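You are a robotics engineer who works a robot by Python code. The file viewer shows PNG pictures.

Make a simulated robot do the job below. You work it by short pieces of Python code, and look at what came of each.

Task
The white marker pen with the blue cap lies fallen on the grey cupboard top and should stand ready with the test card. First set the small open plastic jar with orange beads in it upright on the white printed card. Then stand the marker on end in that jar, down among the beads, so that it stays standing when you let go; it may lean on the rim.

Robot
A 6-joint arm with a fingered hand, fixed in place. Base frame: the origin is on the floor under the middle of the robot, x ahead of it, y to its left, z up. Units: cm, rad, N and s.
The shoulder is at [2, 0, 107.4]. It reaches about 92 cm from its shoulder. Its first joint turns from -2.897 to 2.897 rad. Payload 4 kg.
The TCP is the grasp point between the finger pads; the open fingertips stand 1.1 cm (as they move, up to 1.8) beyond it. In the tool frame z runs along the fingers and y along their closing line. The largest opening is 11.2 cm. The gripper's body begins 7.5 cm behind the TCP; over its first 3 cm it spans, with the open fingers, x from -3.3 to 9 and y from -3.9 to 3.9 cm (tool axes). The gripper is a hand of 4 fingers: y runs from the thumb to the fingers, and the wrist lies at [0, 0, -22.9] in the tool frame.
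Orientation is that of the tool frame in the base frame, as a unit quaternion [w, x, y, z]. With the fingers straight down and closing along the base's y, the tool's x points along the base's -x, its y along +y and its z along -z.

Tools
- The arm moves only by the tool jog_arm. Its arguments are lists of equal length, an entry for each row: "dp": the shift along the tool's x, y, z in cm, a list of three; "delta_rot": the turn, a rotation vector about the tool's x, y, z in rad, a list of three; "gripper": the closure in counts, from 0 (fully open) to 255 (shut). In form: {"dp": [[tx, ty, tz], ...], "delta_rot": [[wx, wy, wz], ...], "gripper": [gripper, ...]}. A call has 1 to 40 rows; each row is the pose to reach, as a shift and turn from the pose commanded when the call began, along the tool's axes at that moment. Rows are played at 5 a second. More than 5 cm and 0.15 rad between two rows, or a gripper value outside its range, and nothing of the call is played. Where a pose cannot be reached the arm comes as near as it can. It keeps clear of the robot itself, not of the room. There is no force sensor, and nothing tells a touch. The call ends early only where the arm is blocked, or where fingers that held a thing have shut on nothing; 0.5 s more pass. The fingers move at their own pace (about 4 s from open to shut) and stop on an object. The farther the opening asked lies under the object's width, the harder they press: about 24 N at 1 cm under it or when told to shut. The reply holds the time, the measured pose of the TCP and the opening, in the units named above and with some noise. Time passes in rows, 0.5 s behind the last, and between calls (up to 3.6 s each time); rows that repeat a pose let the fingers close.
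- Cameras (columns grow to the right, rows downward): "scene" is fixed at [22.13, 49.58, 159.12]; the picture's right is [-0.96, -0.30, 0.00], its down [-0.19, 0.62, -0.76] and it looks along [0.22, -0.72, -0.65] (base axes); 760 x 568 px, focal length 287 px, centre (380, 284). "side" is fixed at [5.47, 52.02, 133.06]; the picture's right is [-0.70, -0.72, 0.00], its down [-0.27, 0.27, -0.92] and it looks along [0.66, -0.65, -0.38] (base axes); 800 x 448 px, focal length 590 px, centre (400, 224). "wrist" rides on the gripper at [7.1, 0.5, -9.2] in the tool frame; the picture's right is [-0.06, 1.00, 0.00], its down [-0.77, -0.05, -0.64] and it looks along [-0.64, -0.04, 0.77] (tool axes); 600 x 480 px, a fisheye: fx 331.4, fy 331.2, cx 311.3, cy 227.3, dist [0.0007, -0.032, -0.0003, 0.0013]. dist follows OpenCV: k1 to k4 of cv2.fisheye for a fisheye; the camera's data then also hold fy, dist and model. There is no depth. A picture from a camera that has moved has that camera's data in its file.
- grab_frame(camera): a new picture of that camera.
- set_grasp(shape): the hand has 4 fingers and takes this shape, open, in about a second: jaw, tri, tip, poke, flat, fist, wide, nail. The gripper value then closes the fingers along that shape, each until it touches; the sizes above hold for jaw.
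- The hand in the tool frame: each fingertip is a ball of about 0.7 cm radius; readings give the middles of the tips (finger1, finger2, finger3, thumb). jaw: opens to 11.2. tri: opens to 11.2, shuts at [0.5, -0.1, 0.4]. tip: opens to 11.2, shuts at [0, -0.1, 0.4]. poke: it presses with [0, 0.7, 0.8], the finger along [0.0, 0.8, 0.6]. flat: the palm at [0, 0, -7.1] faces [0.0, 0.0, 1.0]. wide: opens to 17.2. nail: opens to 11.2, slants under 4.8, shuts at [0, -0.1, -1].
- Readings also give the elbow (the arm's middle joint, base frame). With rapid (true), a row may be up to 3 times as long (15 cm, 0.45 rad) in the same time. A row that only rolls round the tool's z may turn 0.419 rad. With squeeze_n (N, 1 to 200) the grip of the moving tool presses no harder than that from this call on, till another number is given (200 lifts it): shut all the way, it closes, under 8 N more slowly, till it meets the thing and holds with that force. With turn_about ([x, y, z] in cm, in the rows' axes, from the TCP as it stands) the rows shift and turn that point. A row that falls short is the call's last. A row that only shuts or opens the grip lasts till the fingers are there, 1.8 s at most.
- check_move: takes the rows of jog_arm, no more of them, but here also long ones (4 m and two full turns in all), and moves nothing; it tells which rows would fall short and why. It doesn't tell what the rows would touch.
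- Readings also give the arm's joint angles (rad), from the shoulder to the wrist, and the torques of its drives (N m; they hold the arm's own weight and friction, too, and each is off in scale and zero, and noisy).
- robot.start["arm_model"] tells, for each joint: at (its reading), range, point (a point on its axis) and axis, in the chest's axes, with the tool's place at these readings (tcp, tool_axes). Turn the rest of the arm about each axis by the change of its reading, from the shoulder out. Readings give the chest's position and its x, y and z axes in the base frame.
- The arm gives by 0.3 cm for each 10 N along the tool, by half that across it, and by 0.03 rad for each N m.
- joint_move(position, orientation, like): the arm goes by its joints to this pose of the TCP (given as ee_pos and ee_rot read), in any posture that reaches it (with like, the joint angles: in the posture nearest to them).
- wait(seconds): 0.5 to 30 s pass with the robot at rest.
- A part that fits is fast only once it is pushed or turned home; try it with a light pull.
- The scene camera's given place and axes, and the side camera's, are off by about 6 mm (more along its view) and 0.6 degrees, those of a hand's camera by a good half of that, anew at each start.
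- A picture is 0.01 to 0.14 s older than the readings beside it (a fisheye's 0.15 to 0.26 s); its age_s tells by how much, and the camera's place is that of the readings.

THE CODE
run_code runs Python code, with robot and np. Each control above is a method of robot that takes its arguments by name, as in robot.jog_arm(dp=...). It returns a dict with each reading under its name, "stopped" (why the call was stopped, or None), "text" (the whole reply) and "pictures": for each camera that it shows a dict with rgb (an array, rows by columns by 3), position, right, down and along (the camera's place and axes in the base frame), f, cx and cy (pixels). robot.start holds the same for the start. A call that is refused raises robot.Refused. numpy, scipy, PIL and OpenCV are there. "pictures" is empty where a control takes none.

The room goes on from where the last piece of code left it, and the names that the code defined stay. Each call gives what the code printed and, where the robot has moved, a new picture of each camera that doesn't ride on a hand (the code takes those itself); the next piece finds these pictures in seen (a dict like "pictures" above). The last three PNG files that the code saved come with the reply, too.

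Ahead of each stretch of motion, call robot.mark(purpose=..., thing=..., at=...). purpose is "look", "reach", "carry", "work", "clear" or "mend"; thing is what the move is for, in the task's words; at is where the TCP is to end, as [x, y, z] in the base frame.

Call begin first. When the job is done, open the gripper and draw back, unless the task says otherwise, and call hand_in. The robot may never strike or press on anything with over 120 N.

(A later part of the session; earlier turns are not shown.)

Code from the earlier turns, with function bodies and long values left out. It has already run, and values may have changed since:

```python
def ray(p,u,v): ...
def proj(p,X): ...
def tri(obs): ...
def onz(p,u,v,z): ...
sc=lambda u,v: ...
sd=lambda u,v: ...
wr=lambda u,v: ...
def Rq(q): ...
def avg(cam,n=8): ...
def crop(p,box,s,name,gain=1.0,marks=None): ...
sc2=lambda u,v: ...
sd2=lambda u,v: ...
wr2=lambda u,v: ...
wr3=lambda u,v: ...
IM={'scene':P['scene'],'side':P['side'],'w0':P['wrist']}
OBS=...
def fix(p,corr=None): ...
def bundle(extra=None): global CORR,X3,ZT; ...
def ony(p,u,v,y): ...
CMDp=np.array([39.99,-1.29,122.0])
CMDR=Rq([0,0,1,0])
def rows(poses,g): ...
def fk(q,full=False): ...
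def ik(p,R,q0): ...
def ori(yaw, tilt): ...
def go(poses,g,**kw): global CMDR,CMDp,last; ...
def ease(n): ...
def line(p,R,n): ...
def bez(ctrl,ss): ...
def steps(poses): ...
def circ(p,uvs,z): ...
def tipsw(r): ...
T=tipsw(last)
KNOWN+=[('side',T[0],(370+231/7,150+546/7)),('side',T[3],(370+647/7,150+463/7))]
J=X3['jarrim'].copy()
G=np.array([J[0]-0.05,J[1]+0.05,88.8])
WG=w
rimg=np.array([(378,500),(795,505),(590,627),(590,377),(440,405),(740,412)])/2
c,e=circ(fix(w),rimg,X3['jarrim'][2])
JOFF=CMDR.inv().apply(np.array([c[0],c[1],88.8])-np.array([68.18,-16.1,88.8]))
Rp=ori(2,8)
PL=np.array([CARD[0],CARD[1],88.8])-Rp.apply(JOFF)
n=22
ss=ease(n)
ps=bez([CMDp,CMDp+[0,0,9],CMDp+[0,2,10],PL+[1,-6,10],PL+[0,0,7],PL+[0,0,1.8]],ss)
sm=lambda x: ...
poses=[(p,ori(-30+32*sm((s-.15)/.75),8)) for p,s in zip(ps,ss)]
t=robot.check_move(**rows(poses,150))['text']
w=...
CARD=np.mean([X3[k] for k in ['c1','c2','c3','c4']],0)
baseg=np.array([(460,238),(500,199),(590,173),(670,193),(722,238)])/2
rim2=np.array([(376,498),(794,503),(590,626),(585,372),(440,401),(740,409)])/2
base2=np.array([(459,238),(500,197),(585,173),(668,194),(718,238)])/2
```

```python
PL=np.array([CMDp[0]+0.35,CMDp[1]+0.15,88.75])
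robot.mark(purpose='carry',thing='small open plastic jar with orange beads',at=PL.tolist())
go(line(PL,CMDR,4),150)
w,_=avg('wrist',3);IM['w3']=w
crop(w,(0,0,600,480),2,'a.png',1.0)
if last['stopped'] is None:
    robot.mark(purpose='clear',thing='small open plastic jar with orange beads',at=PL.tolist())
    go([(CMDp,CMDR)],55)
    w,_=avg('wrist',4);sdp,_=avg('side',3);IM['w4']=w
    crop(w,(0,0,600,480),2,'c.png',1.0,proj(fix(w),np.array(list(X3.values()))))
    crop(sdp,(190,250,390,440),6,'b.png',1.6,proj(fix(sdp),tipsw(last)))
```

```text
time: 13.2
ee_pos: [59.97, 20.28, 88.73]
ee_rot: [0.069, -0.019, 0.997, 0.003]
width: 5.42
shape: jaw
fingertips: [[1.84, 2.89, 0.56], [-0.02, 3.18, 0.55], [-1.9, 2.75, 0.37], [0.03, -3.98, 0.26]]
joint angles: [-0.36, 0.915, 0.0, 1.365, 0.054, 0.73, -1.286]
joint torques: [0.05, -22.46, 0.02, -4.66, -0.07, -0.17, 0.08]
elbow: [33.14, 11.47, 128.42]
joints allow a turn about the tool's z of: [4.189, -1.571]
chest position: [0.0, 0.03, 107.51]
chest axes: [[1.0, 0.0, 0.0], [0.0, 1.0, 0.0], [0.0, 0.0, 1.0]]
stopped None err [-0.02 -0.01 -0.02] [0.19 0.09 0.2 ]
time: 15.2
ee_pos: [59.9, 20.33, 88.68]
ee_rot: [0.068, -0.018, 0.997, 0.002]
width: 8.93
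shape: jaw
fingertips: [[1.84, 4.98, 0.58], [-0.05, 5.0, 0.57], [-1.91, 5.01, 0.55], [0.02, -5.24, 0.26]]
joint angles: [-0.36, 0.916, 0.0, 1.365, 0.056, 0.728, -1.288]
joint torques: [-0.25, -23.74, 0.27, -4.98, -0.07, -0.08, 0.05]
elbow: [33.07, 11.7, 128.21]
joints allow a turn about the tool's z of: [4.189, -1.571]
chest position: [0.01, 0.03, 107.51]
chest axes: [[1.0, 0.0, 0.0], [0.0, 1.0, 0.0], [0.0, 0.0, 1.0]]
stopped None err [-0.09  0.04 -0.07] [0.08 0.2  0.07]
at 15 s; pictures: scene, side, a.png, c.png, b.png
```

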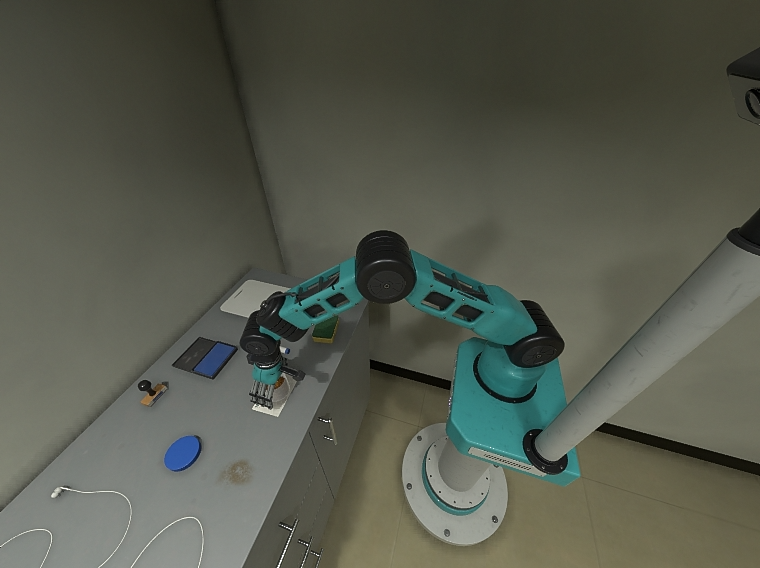

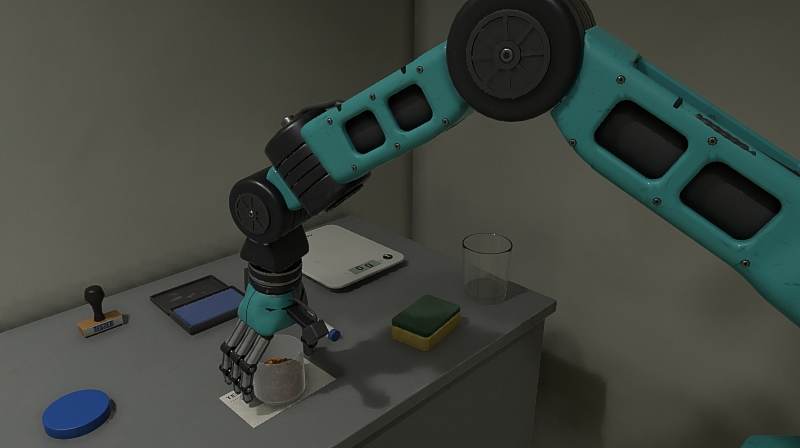

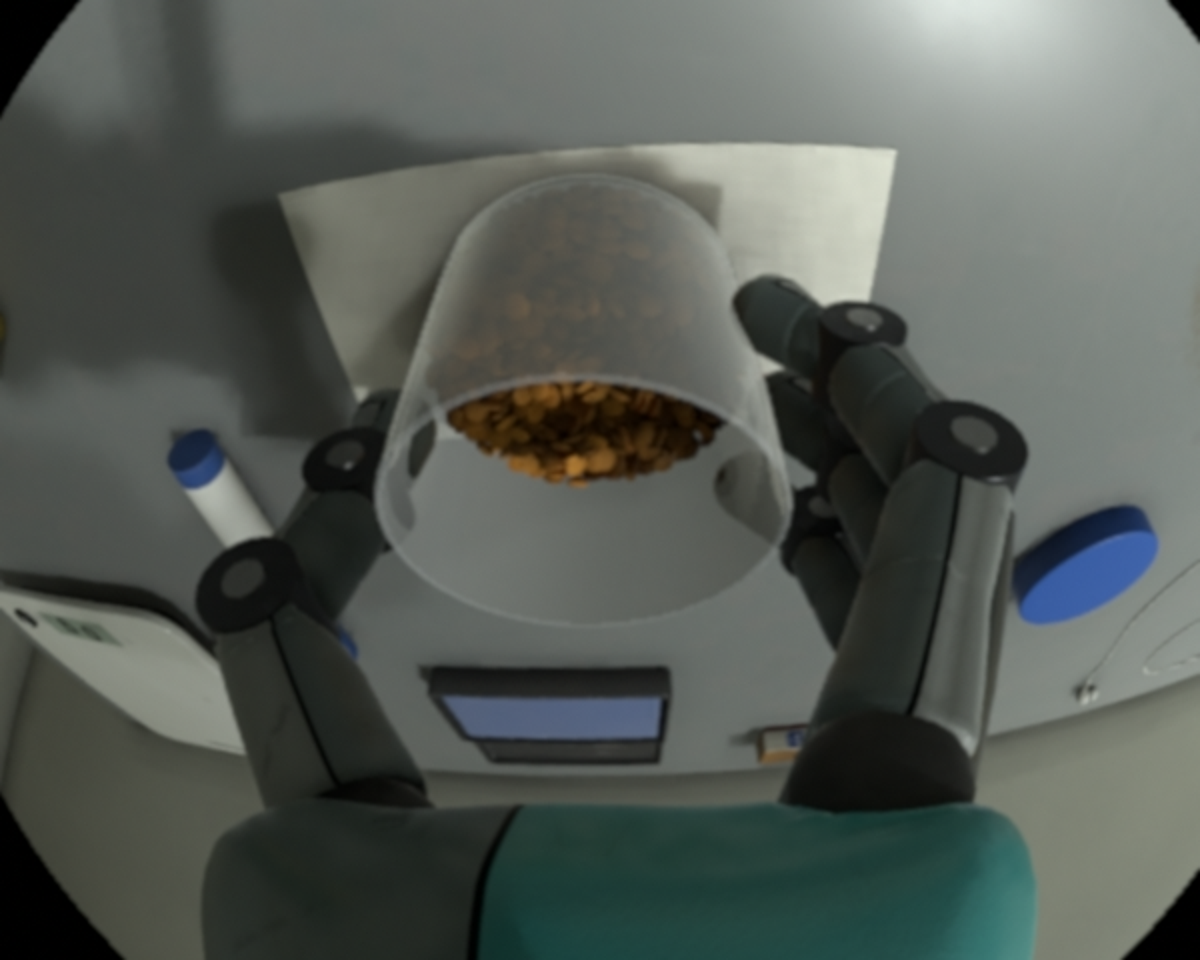

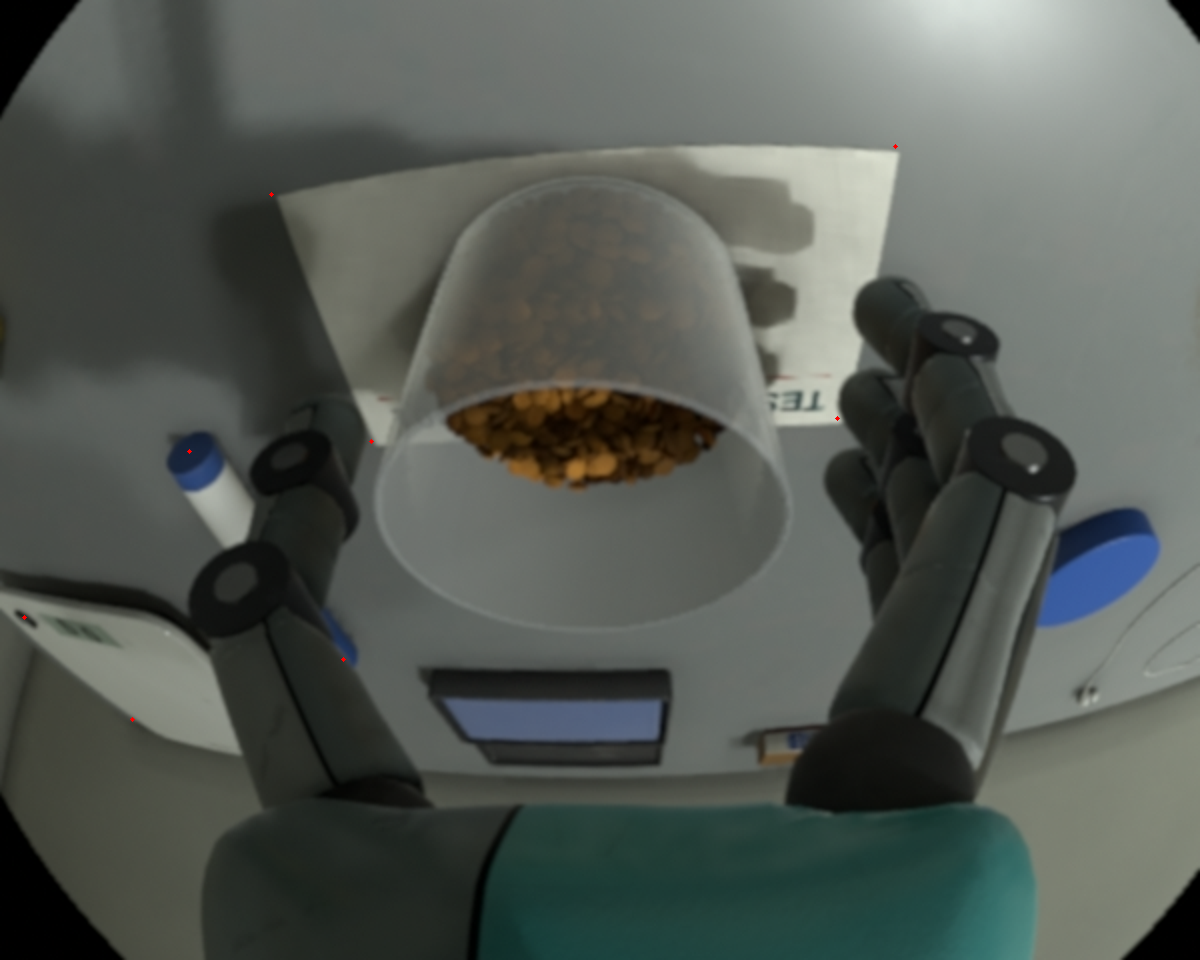

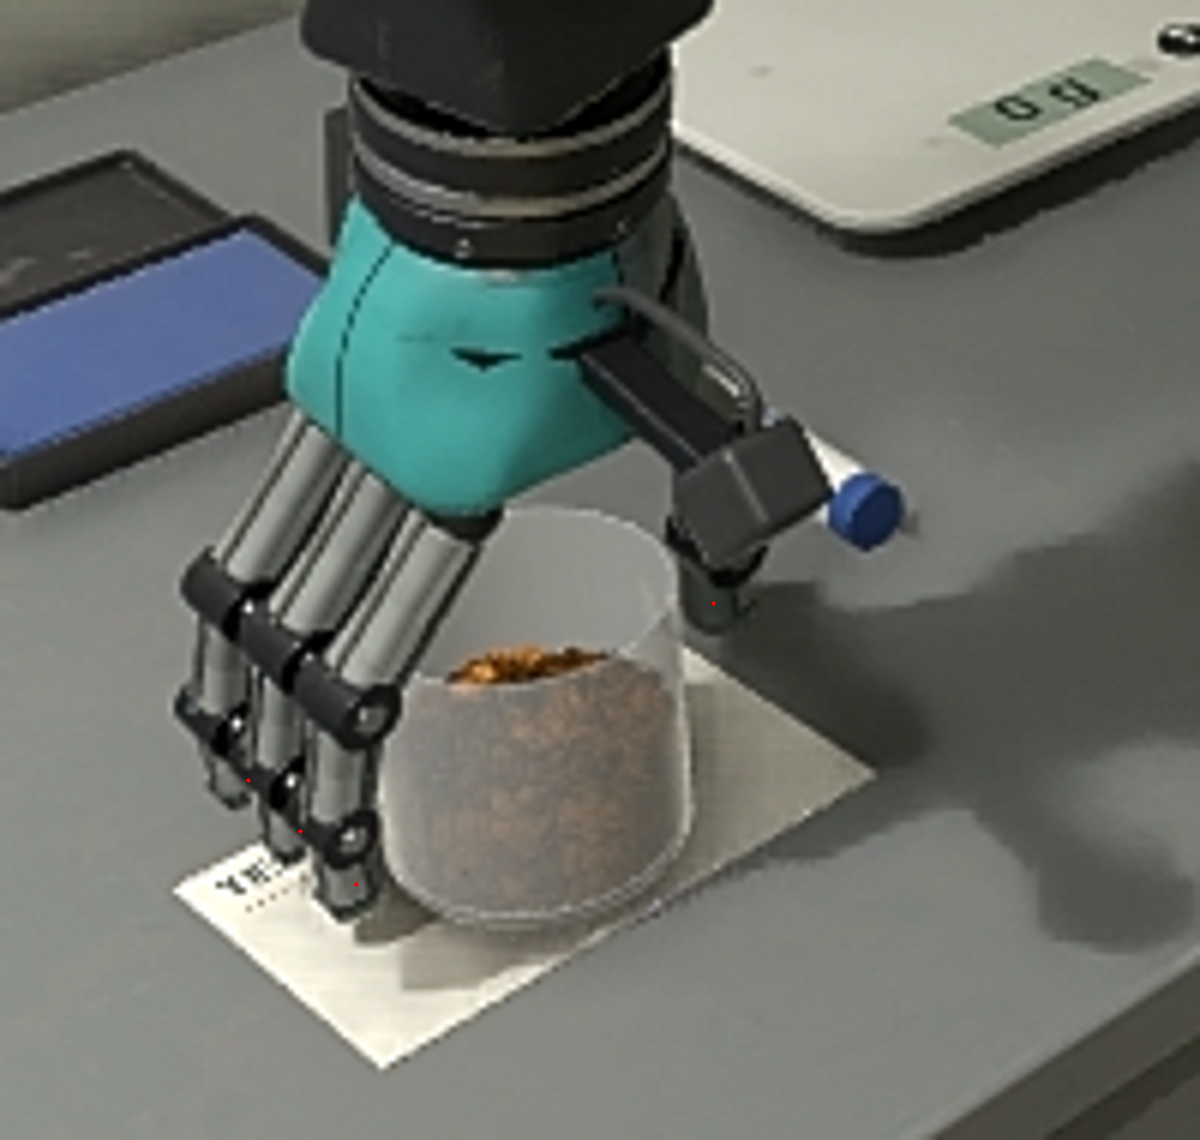

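```python
OBS['c2']['w4']=(276/2,196/2);OBS['c3']['w4']=(899/2,152/2);OBS['mend']['w4']=(191/2,451/2)
tgt=np.array([73.0,8.05,90.3]);n=15;ss=ease(n)
ps=bez([CMDp,CMDp+[0,0,8],CMDp+[2,0,8.5],tgt+[-2,1.5,6],tgt],ss)
poses=[(p,ori(2-2*s,8+1*s)) for p,s in zip(ps,ss)]
gs=[55+(150-55)*np.clip((i-6)/7,0,1) for i in range(n)]
print(steps(poses));print(np.c_[np.array(ps),gs])
t=robot.check_move(**rows(poses,gs))['text'];print(t)
if 'every row' in t:
    robot.mark(purpose='reach',thing='white marker pen with the blue cap',at=[73.4,8.05,86.4])
    go(poses,gs)
    w,_=avg('wrist',6);sdp,_=avg('side',3);IM['w5']=w
    crop(w,(0,0,600,480),2,'c.png',1.0,proj(fix(w),np.array(list(X3.values()))))
    crop(sdp,(210,230,410,440),6,'b.png',1.6,proj(fix(sdp),tipsw(last)))
```

```text
(np.float64(2.8909763117981764), 0.004079405595058026)
[[ 59.99  20.29  89.09  55.  ]
 [ 60.01  20.28  90.05  55.  ]
 [ 60.11  20.25  91.42  55.  ]
 [ 60.39  20.12  92.91  55.  ]
 [ 60.98  19.74  94.28  55.  ]
 [ 61.97  18.95  95.29  55.  ]
 [ 63.43  17.67  95.84  55.  ]
 [ 65.25  15.91  95.88  68.57]
 [ 67.26  13.88  95.43  82.14]
 [ 69.17  11.89  94.59  95.71]
 [ 70.76  10.22  93.5  109.29]
 [ 71.9    9.06  92.33 122.86]
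 [ 72.58   8.41  91.28 136.43]
 [ 72.91   8.12  90.56 150.  ]
 [ 73.     8.05  90.3  150.  ]]
every row is in reach
fingertips at the last pose, as now bent (base frame): [[71.2, 13.1, 89.5], [73.1, 13.1, 89.8], [74.9, 13.1, 90.1], [73.0, 2.8, 90.0]]
time: 18.9
ee_pos: [72.98, 8.06, 90.33]
ee_rot: [0.077, 0.001, 0.997, 0.001]
width: 4.5
shape: jaw
fingertips: [[1.92, 3.09, 0.41], [0.05, 3.02, 0.36], [-1.93, 2.92, 0.39], [-0.08, -2.85, 0.29]]
joint angles: [-0.124, 1.227, 0.0, 0.602, 0.045, 1.157, -1.491]
joint torques: [-0.1, -27.72, 0.17, -5.8, 0.0, -0.1, 0.01]
elbow: [39.49, 4.83, 116.99]
joints allow a turn about the tool's z of: [4.363, -1.396]
chest position: [0.02, 0.03, 107.51]
chest axes: [[1.0, 0.0, -0.0001], [0.0, 1.0, 0.0], [0.0001, 0.0, 1.0]]
stopped None err [-0.02  0.01  0.03] [ 0.12  0.17 -0.11]
at 19 s; pictures: scene, side, c.png, b.png
```

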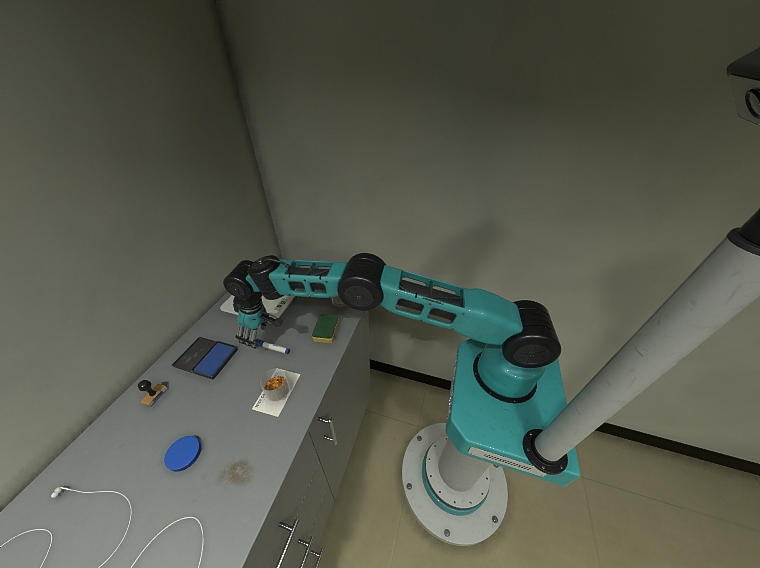

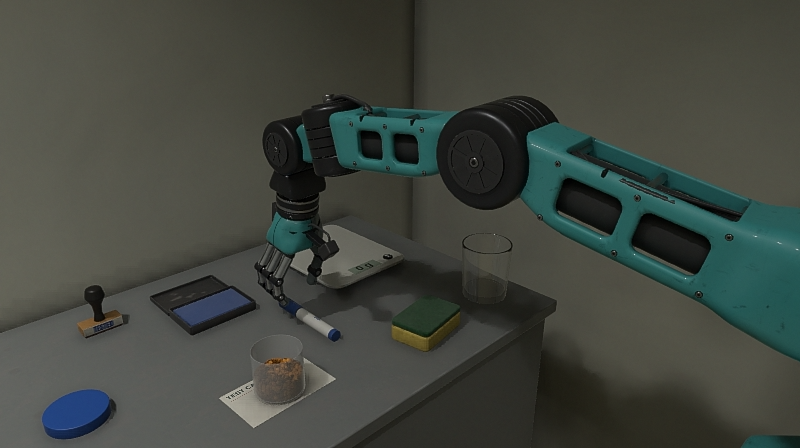

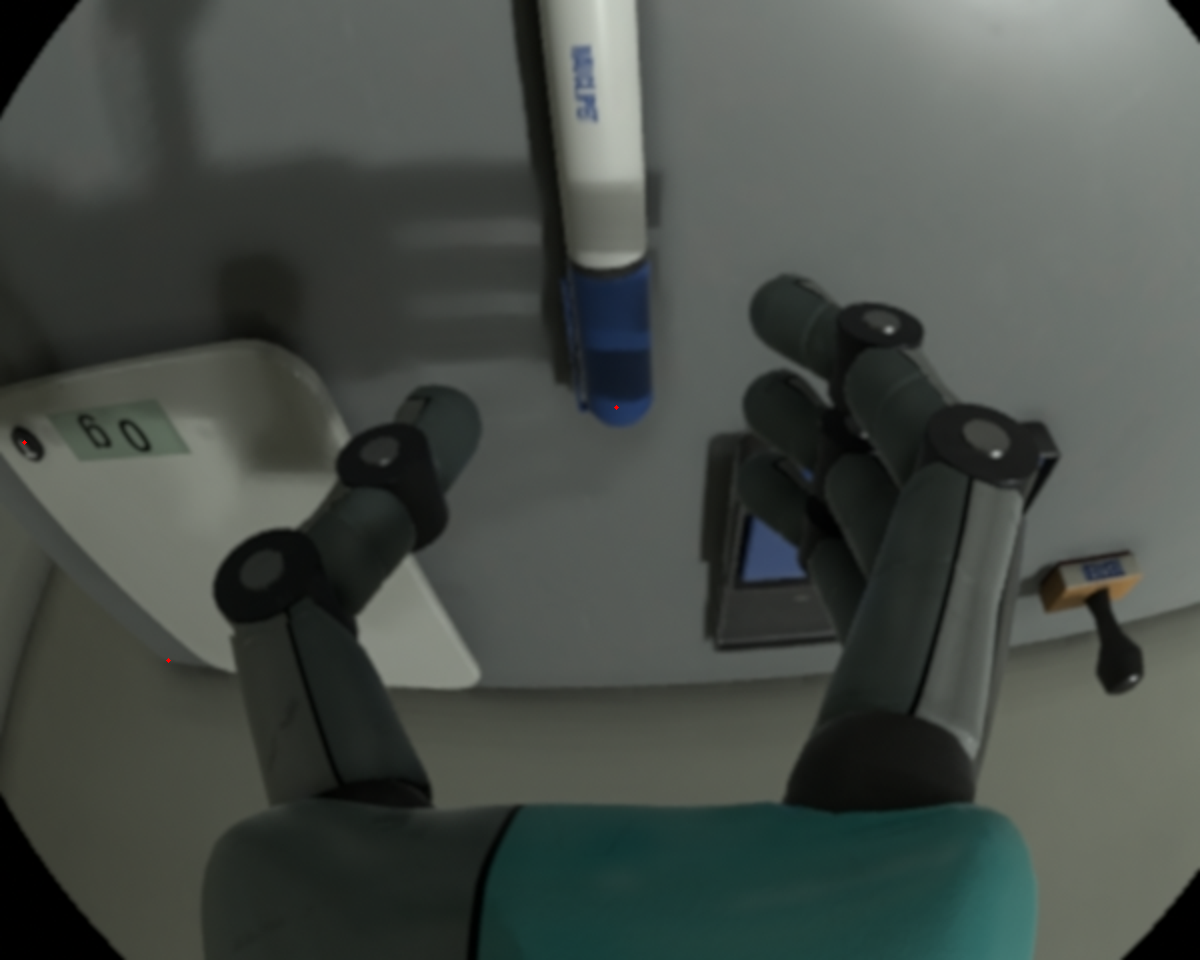

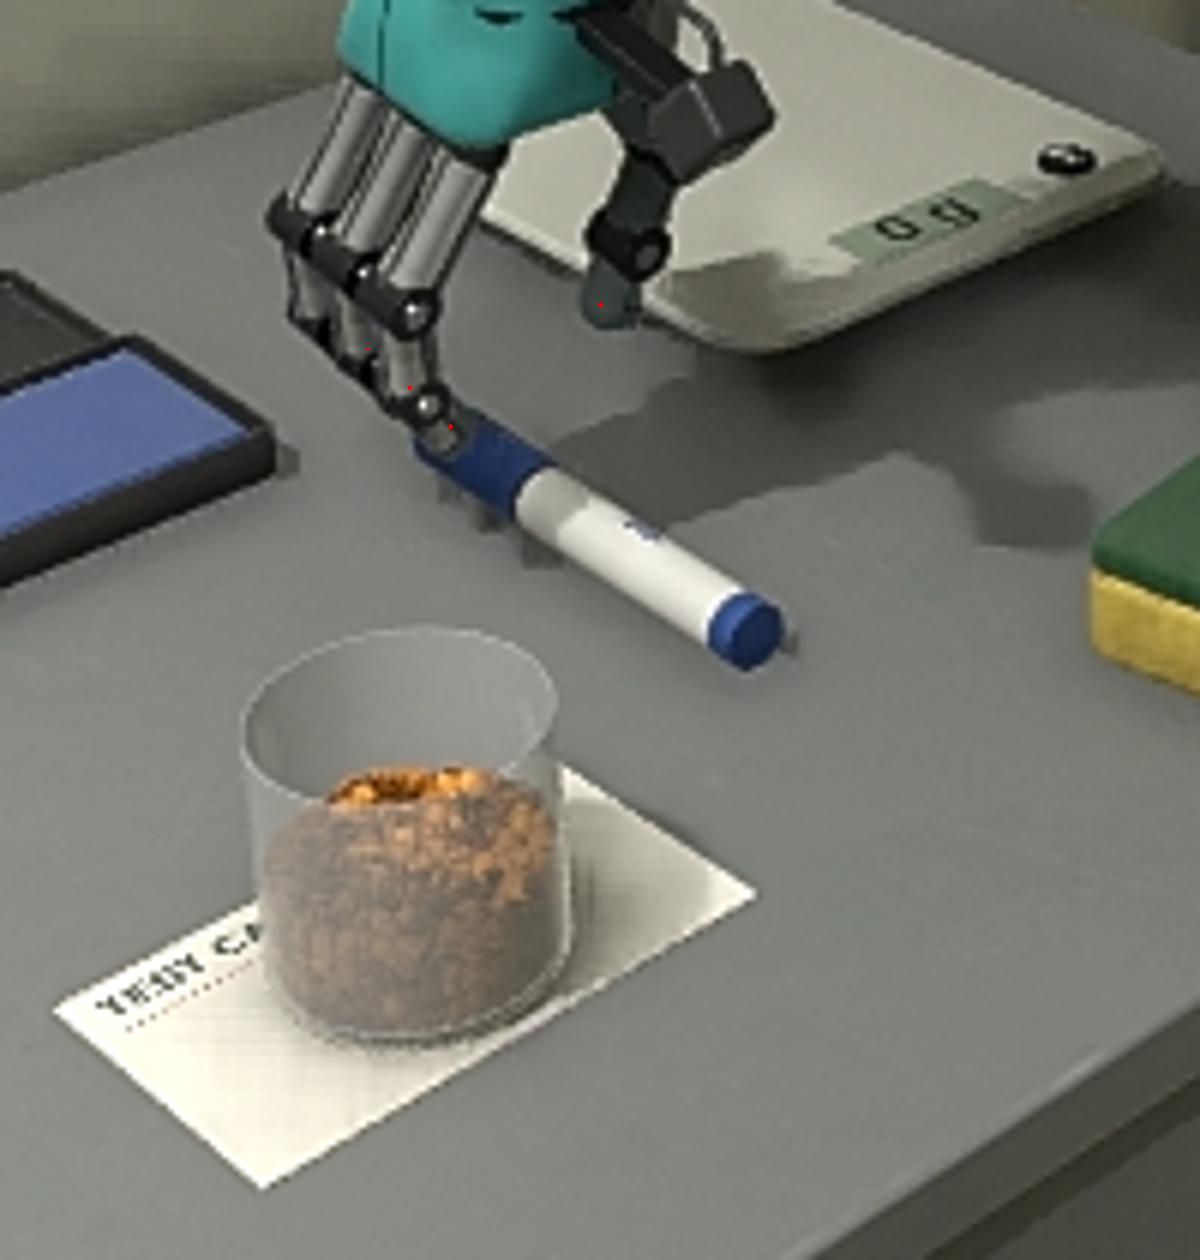

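```python
OBS['btn']['w5']=(28/2,443/2)
bundle()
W5=fix(IM['w5']);D=fix(sdp)
zc=ZT+0.92
for a,b in [((539,5),(636,5)),((553,120),(642,120)),((568,250),(647,250)),((572,275),(650,275)),((590,400),(653,400))]:
    A=onz(W5,a[0]/2,a[1]/2,zc);B=onz(W5,b[0]/2,b[1]/2,zc);print((A+B)/2,B[1]-A[1])
print('clip',onz(W5,563/2,280/2,zc+.3),onz(W5,582/2,410/2,zc+.3))
jr=np.array([(241,735),(559,698),(410,626),(385,806),(290,660),(520,650),(290,793),(510,765)])/6+[210,230]
for z in (90.9,91,91.1): print(z,circ(D,jr,z))
print(circ(D,np.array([(268,985),(320,1030),(400,1043),(500,1025),(570,965)])/6+[210,230],ZT))
rim4=np.array([(377,502),(791,507),(590,631),(585,381),(440,410),(740,418)])/2
for z in (90.9,91,91.1): print(z,circ(fix(IM['w4']),rim4,z))
crop(IM['w5'],(220,90,420,250),6,'c.png',1.8)
scn,_=avg('scene',4);crop(scn,(220,310,330,420),9,'a.png',1.3)
```

```text
cost 58.65811113090688 82 ZT 85.00863598706957 0.09847212614407336
scene [-0.18  0.12 -0.19] [-0.67  0.46 -0.09]
side [-0.04 -0.12  0.16] [-0.03  0.1   0.11]
wrist [0.26 0.   0.07] [-0.42  0.37 -0.13]
c1 [64.25 13.79 85.02] [0.12 0.08 0.11] [[-0.1, 0.1], [-0.0, 0.1], [-0.3, -0.0]]
c2 [56.64 13.55 85.  ] [0.06 0.06 0.1 ] [[-0.3, -0.4], [0.2, -0.1], [-0.2, 0.8], [1.3, 0.2], [-1.0, -0.5]]
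c3 [56.19 26.19 85.04] [0.06 0.05 0.1 ] [[-0.0, 0.1], [-0.5, -0.0], [0.5, 1.1], [-0.9, -1.3]]
c4 [63.81 26.37 85.01] [0.14 0.08 0.11] [[0.1, 0.1], [0.0, -0.1]]
t1 [ 47.55 -24.75  84.98] [0.1  0.16 0.11] [[0.2, -0.0], [-0.0, -0.7], [0.6, -0.5]]
t2 [ 99.69 -24.72  85.01] [0.43 0.29 0.11] [[0.3, -0.8], [0.3, -0.3], [1.1, 0.5], [0.2, -0.4]]
btn [ 75.6  -13.63  86.86] [0.08 0.06 0.08] [[0.2, 0.2], [0.2, 0.5], [0.0, -0.1], [0.5, 0.8], [0.5, -0.5], [-0.7, -0.2]]
jarrim [ 68.16 -16.14  90.93] [0.1  0.07 0.15] [[0.0, 0.1], [0.1, 0.1], [0.1, 0.3], [0.0, 0.0]]
glassrim [ 56.93 -17.88  94.22] [0.15 0.18 0.17] [[0.2, 0.3], [0.0, -0.0], [-0.0, 0.3]]
mcap [77.05  8.14 85.97] [0.55 0.32 0.46] [[0.3, 0.2], [0.1, 0.1], [0.1, 0.9]]
mend [63.54  8.05 85.78] [0.2  0.19 0.2 ] [[0.2, -0.0], [0.2, -0.3], [-0.2, -0.4], [1.0, 0.0], [-0.5, 0.0]]
[66.67  8.25 85.93] 1.7263056008364916
[69.07  8.25 85.93] 1.7143569878168172
[72.14  8.23 85.93] 1.718034438350747
[72.81  8.26 85.93] 1.7441151030331419
[76.78  8.26 85.93] 1.6618475469170884
clip [72.67  7.21 86.23] [76.78  7.22 86.23]
90.9 (array([60.23, 19.82,  3.21]), np.float64(0.08227661991213164))
91 (array([60.1, 19.9,  3.2]), np.float64(0.08208171852250423))
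91.1 (array([59.97, 19.98,  3.19]), np.float64(0.08188681714699264))
(array([60.31, 19.64,  3.33]), np.float64(0.07657097185713946))
90.9 (array([60.34, 20.03,  3.34]), np.float64(0.06710950381324343))
91 (array([60.2 , 20.04,  3.28]), np.float64(0.06598705375623082))
91.1 (array([60.05, 20.05,  3.22]), np.float64(0.06486460367005309))
at 19 s; pictures: c.png, a.png
```

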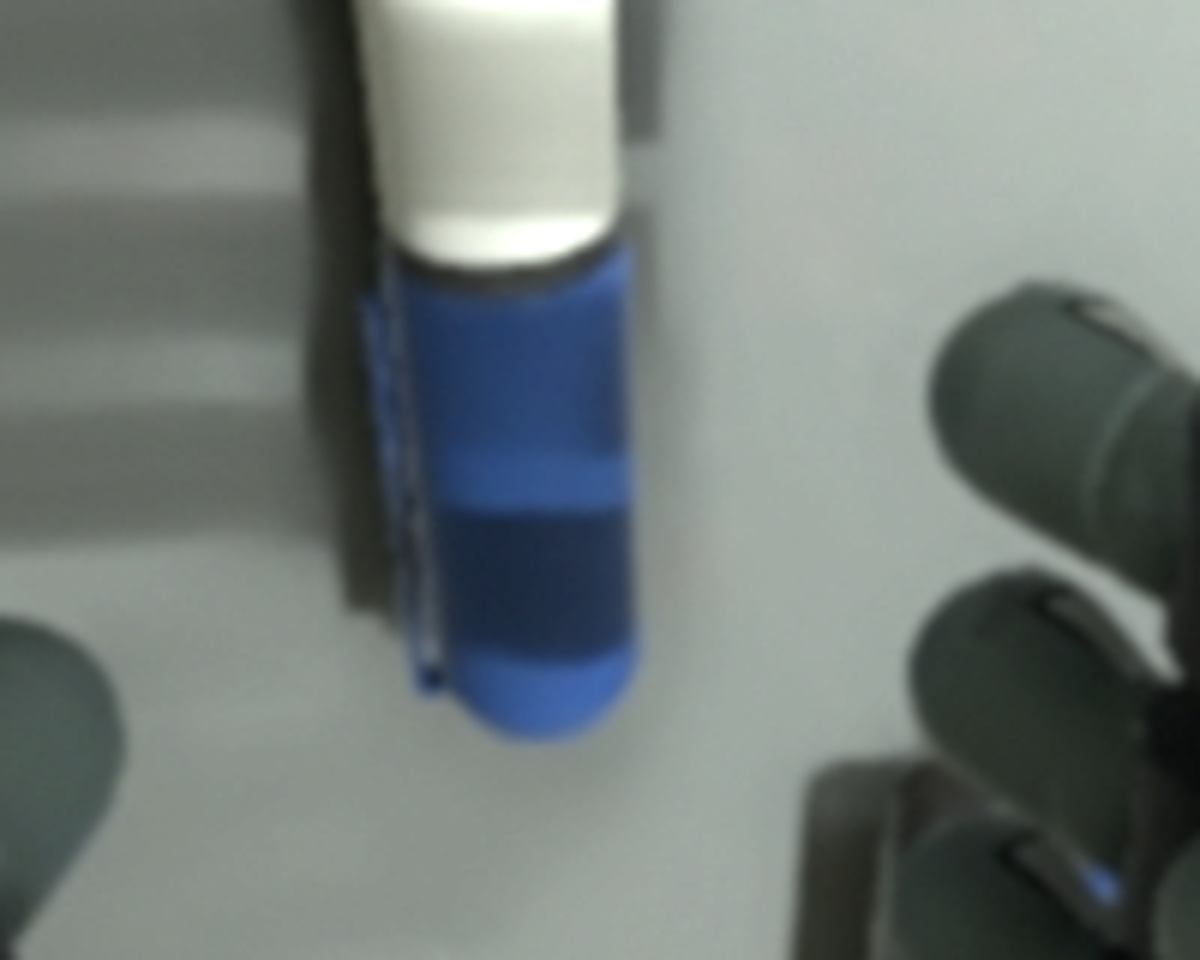

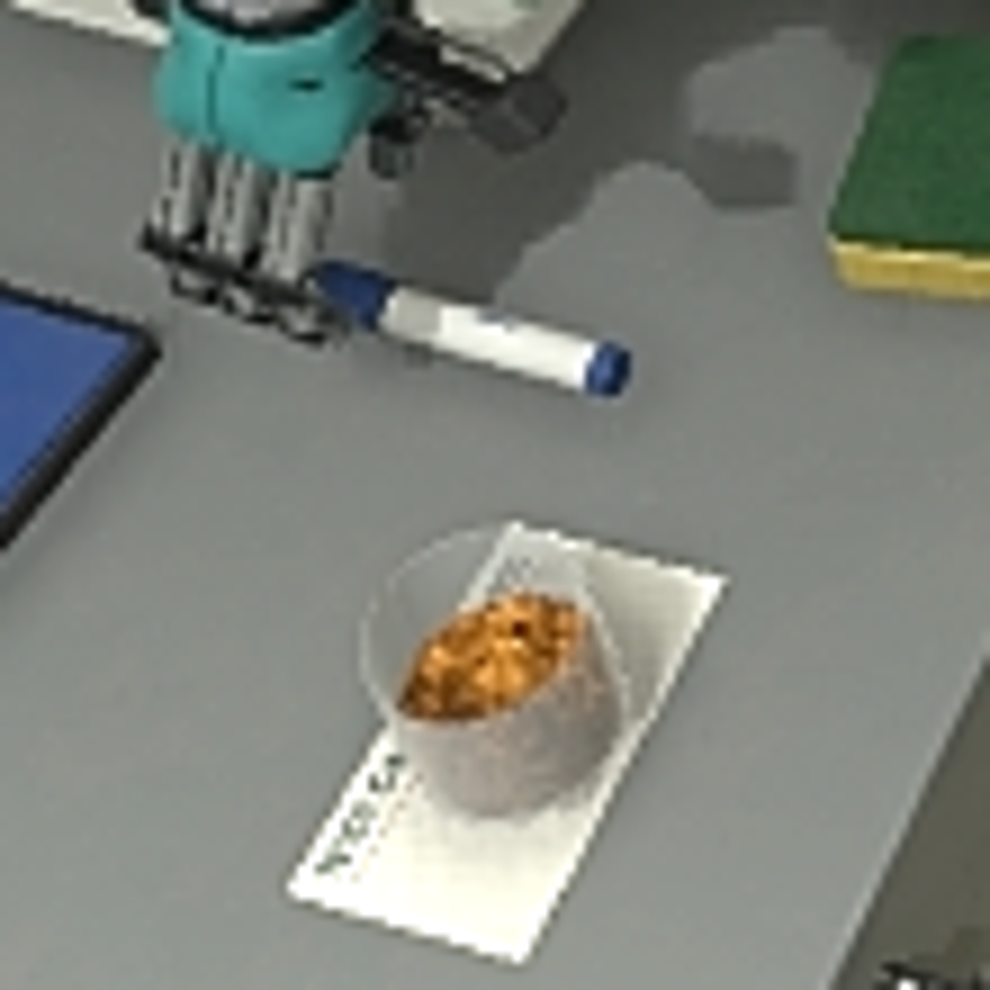

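```python
GM=np.array([72.9,8.3,86.27])
for tl in (5,6,6.5,7,8):
    print(tl,ik(GM,ori(0,tl),np.array(last['joint angles']))[0],robot.check_move(**rows(line(GM,ori(0,tl),6),150))['text'].split('\n')[0])
poses=line(GM,ori(0,6.5),6)
t=robot.check_move(**rows(poses,150))['text']
if 'every row' in t:
    robot.mark(purpose='reach',thing='white marker pen with the blue cap',at=GM.tolist())
    go(poses,np.linspace(155,180,6))
    w,_=avg('wrist',4);sdp,_=avg('side',3);IM['w6']=w
    print(tipsw(last))
    crop(w,(130,60,480,340),3,'c.png',1.4)
    crop(sdp,(250,260,360,360),10,'b.png',1.8,proj(fix(sdp),tipsw(last)))
```

```text
5 [-0.13  1.45  0.    0.22  0.06  1.38 -1.5 ] every row is in reach
6 [-0.13  1.36  0.    0.43  0.04  1.25 -1.49] every row is in reach
6.5 [-0.13  1.34  0.    0.48  0.04  1.21 -1.48] every row is in reach
7 [-0.13  1.32  0.    0.52  0.04  1.18 -1.48] every row is in reach
8 [-0.13  1.29  0.    0.59  0.04  1.12 -1.48] every row is in reach
time: 20.6
ee_pos: [72.91, 8.37, 86.45]
ee_rot: [0.058, 0.0, 0.998, 0.0]
width: 3.34
shape: jaw
fingertips: [[1.98, 2.35, 0.45], [0.01, 2.28, 0.44], [-1.95, 2.45, 0.37], [0.03, -2.31, 0.13]]
joint angles: [-0.127, 1.339, 0.0, 0.473, 0.042, 1.211, -1.484]
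joint torques: [-0.02, -24.67, -0.15, -5.05, -0.06, -0.1, 0.08]
elbow: [40.11, 4.73, 112.72]
joints allow a turn about the tool's z of: [4.363, -1.396]
chest position: [0.0, 0.03, 107.51]
chest axes: [[1.0, 0.0, 0.0001], [0.0, 1.0, 0.0], [-0.0001, 0.0, 1.0]]
stopped None err [0.01 0.07 0.18] [ 0.   -0.15  0.  ]
[[71.   10.72 85.77]
 [72.95 10.65 86.01]
 [74.89 10.82 86.31]
 [72.9   6.06 86.32]]
at 21 s; pictures: scene, side, c.png, b.png
```

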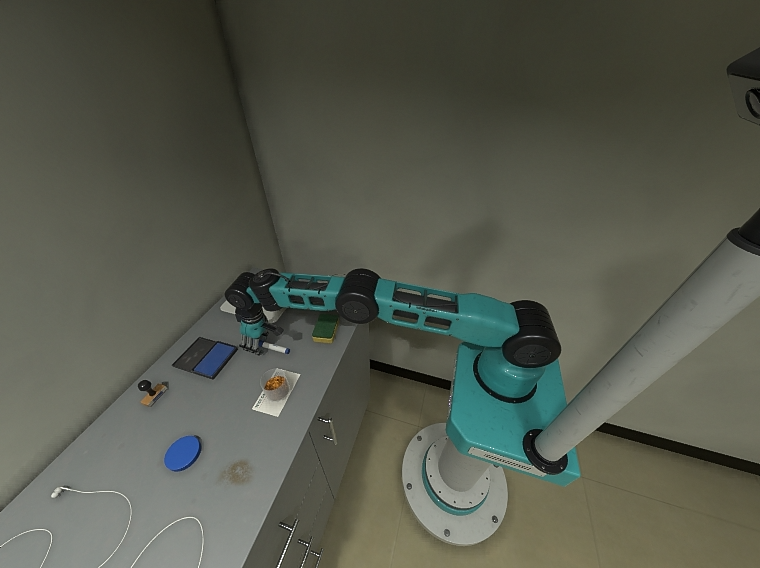

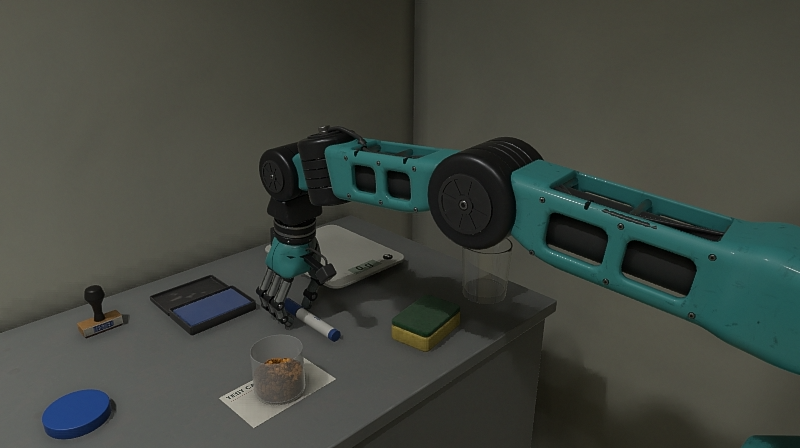

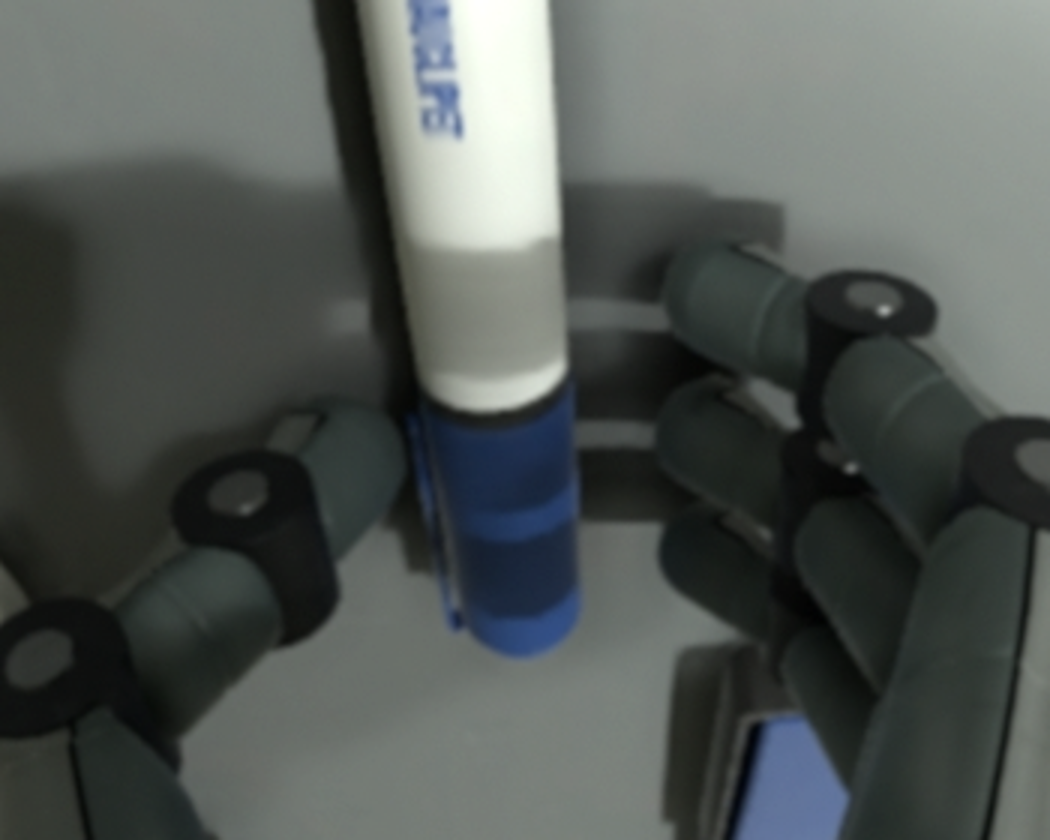

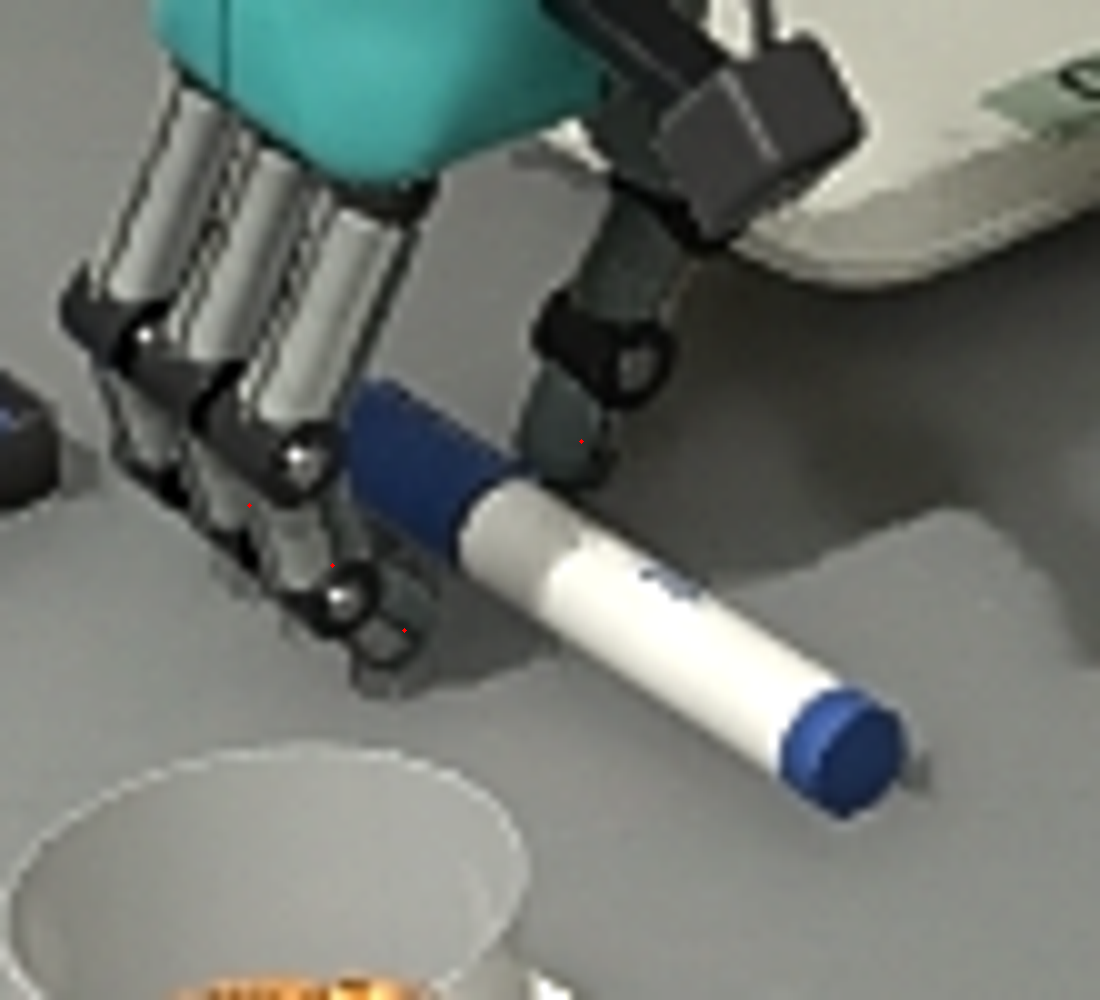

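```python
go([(CMDp,CMDR)],255,squeeze_n=14)
w,_=avg('wrist',4);sdp,_=avg('side',3);IM['w7']=w
print(tipsw(last))
crop(w,(130,60,480,340),3,'c.png',1.4)
crop(sdp,(250,260,360,360),10,'b.png',1.8,proj(fix(sdp),tipsw(last)))
```

```text
time: 23.1
ee_pos: [72.91, 8.41, 86.44]
ee_rot: [0.058, 0.0, 0.998, 0.0]
width: 1.86
shape: jaw
fingertips: [[1.95, 1.39, 0.37], [0.03, 1.48, 0.34], [-1.86, 1.44, 0.41], [0.02, -1.51, 0.13]]
joint angles: [-0.127, 1.34, 0.0, 0.471, 0.042, 1.213, -1.484]
joint torques: [0.46, -25.36, 0.09, -4.69, 0.14, -0.02, 0.02]
elbow: [40.11, 4.73, 112.72]
joints allow a turn about the tool's z of: [4.363, -1.396]
chest position: [0.0, 0.03, 107.51]
chest axes: [[1.0, 0.0, 0.0001], [0.0, 1.0, 0.0], [-0.0001, 0.0, 1.0]]
stopped None err [0.01 0.11 0.17] [ 0.   -0.15  0.  ]
[[71.02  9.8  85.85]
 [72.92  9.89 86.1 ]
 [74.8   9.85 86.25]
 [72.91  6.9  86.31]]
at 23 s; pictures: scene, side, c.png, b.png
```

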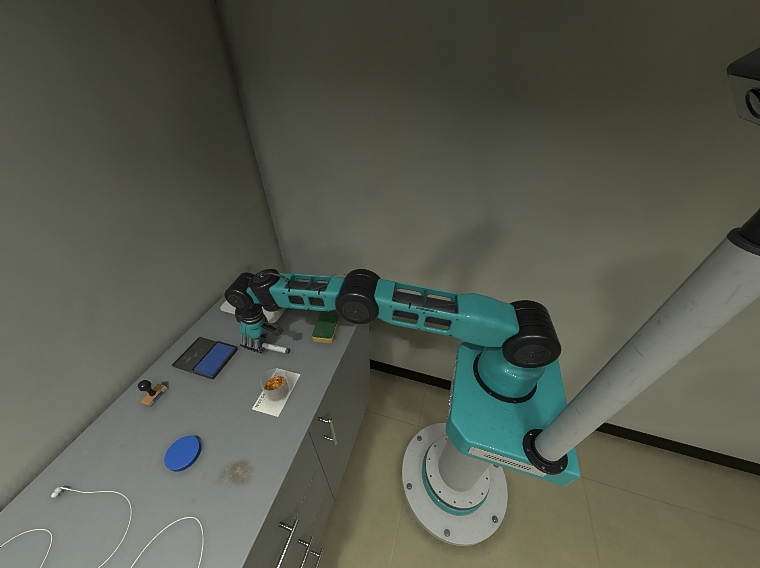

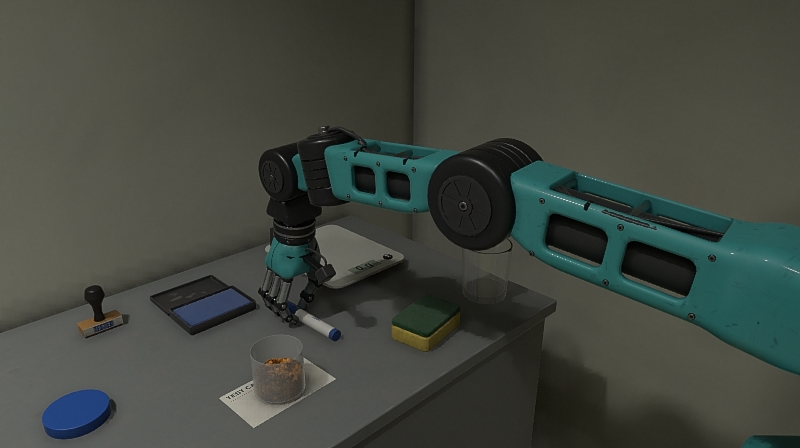

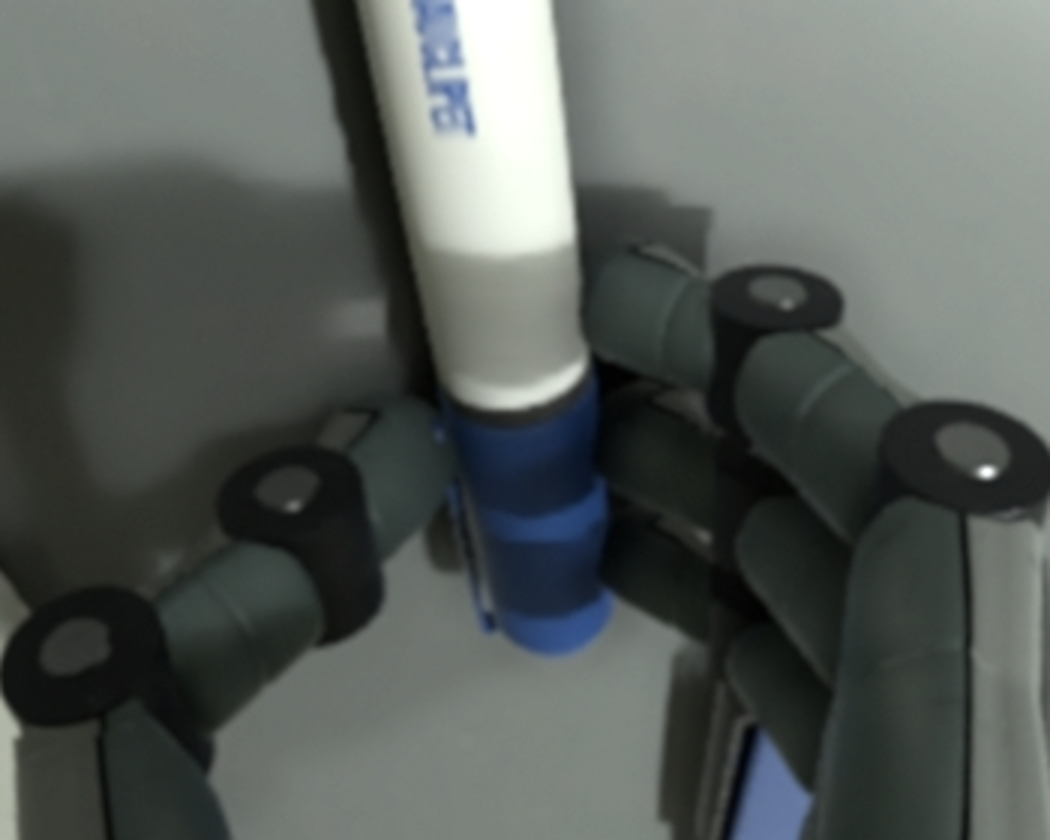

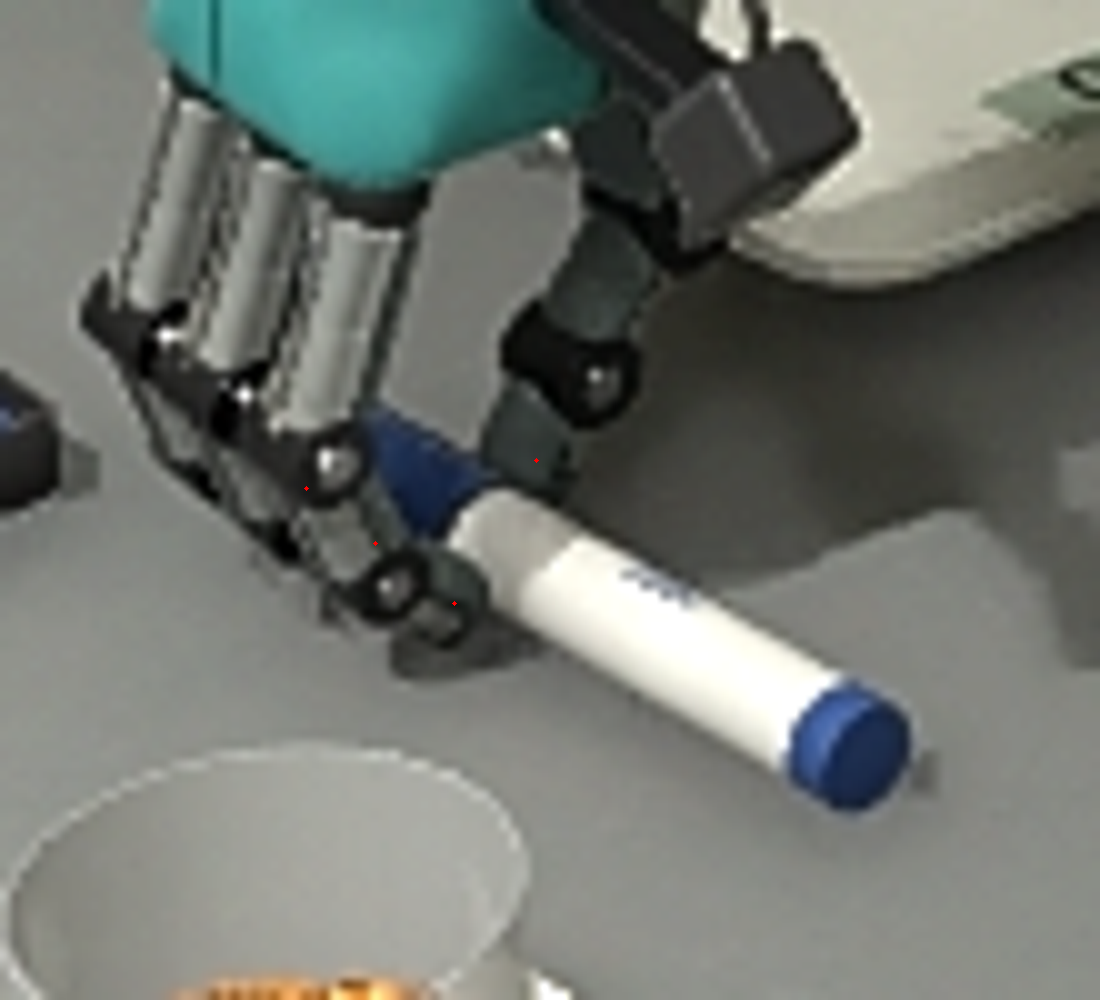

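```python
JAR=np.array([60.2,19.95,85.0]);HEAD=np.degrees(np.arctan2(JAR[1],JAR[0]-2));rad=np.array([np.cos(np.radians(HEAD)),np.sin(np.radians(HEAD)),0])
FOOT=np.array([9.4,-0.25,-0.5]);Rf=ori(HEAD,81)
END=JAR+[0,0,.6]-Rf.apply(FOOT);print(END)
robot.mark(purpose='carry',thing='white marker pen with the blue cap',at=END.tolist())
ss=ease(5)
ps=bez([CMDp,CMDp+[0,0,2],CMDp+[-0.3,0.1,4]],ss)
go([(p,ori(0,6.5+3*s*s)) for p,s in zip(ps,ss)],255)
w,_=avg('wrist',2);sdp,_=avg('side',2);IM['w8']=w
crop(w,(130,60,480,340),3,'c.png',1.4)
crop(sdp,(250,240,360,360),9,'b.png',1.8,proj(fix(sdp),np.vstack([tipsw(last),np.array(last['ee_pos'])+Rq(last['ee_rot']).apply(FOOT)])))
```

```text
[61.98 20.82 94.81]
time: 24.5
ee_pos: [72.66, 8.55, 90.25]
ee_rot: [0.081, 0.0, 0.997, 0.0]
width: 1.82
shape: jaw
fingertips: [[1.87, 1.24, 0.4], [0.02, 1.44, 0.36], [-1.86, 1.44, 0.41], [-0.01, -1.72, 0.17]]
joint angles: [-0.133, 1.194, 0.0, 0.679, 0.051, 1.107, -1.487]
joint torques: [0.35, -26.06, 0.13, -5.49, 0.02, -0.26, 0.04]
elbow: [39.35, 4.7, 118.2]
joints allow a turn about the tool's z of: [4.363, -1.396]
chest position: [0.01, 0.03, 107.51]
chest axes: [[1.0, 0.0, 0.0], [0.0, 1.0, 0.0], [0.0, 0.0, 1.0]]
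stopped None err [ 0.06  0.15 -0.02] [0.   0.21 0.  ]
at 25 s; pictures: scene, side, c.png, b.png
```

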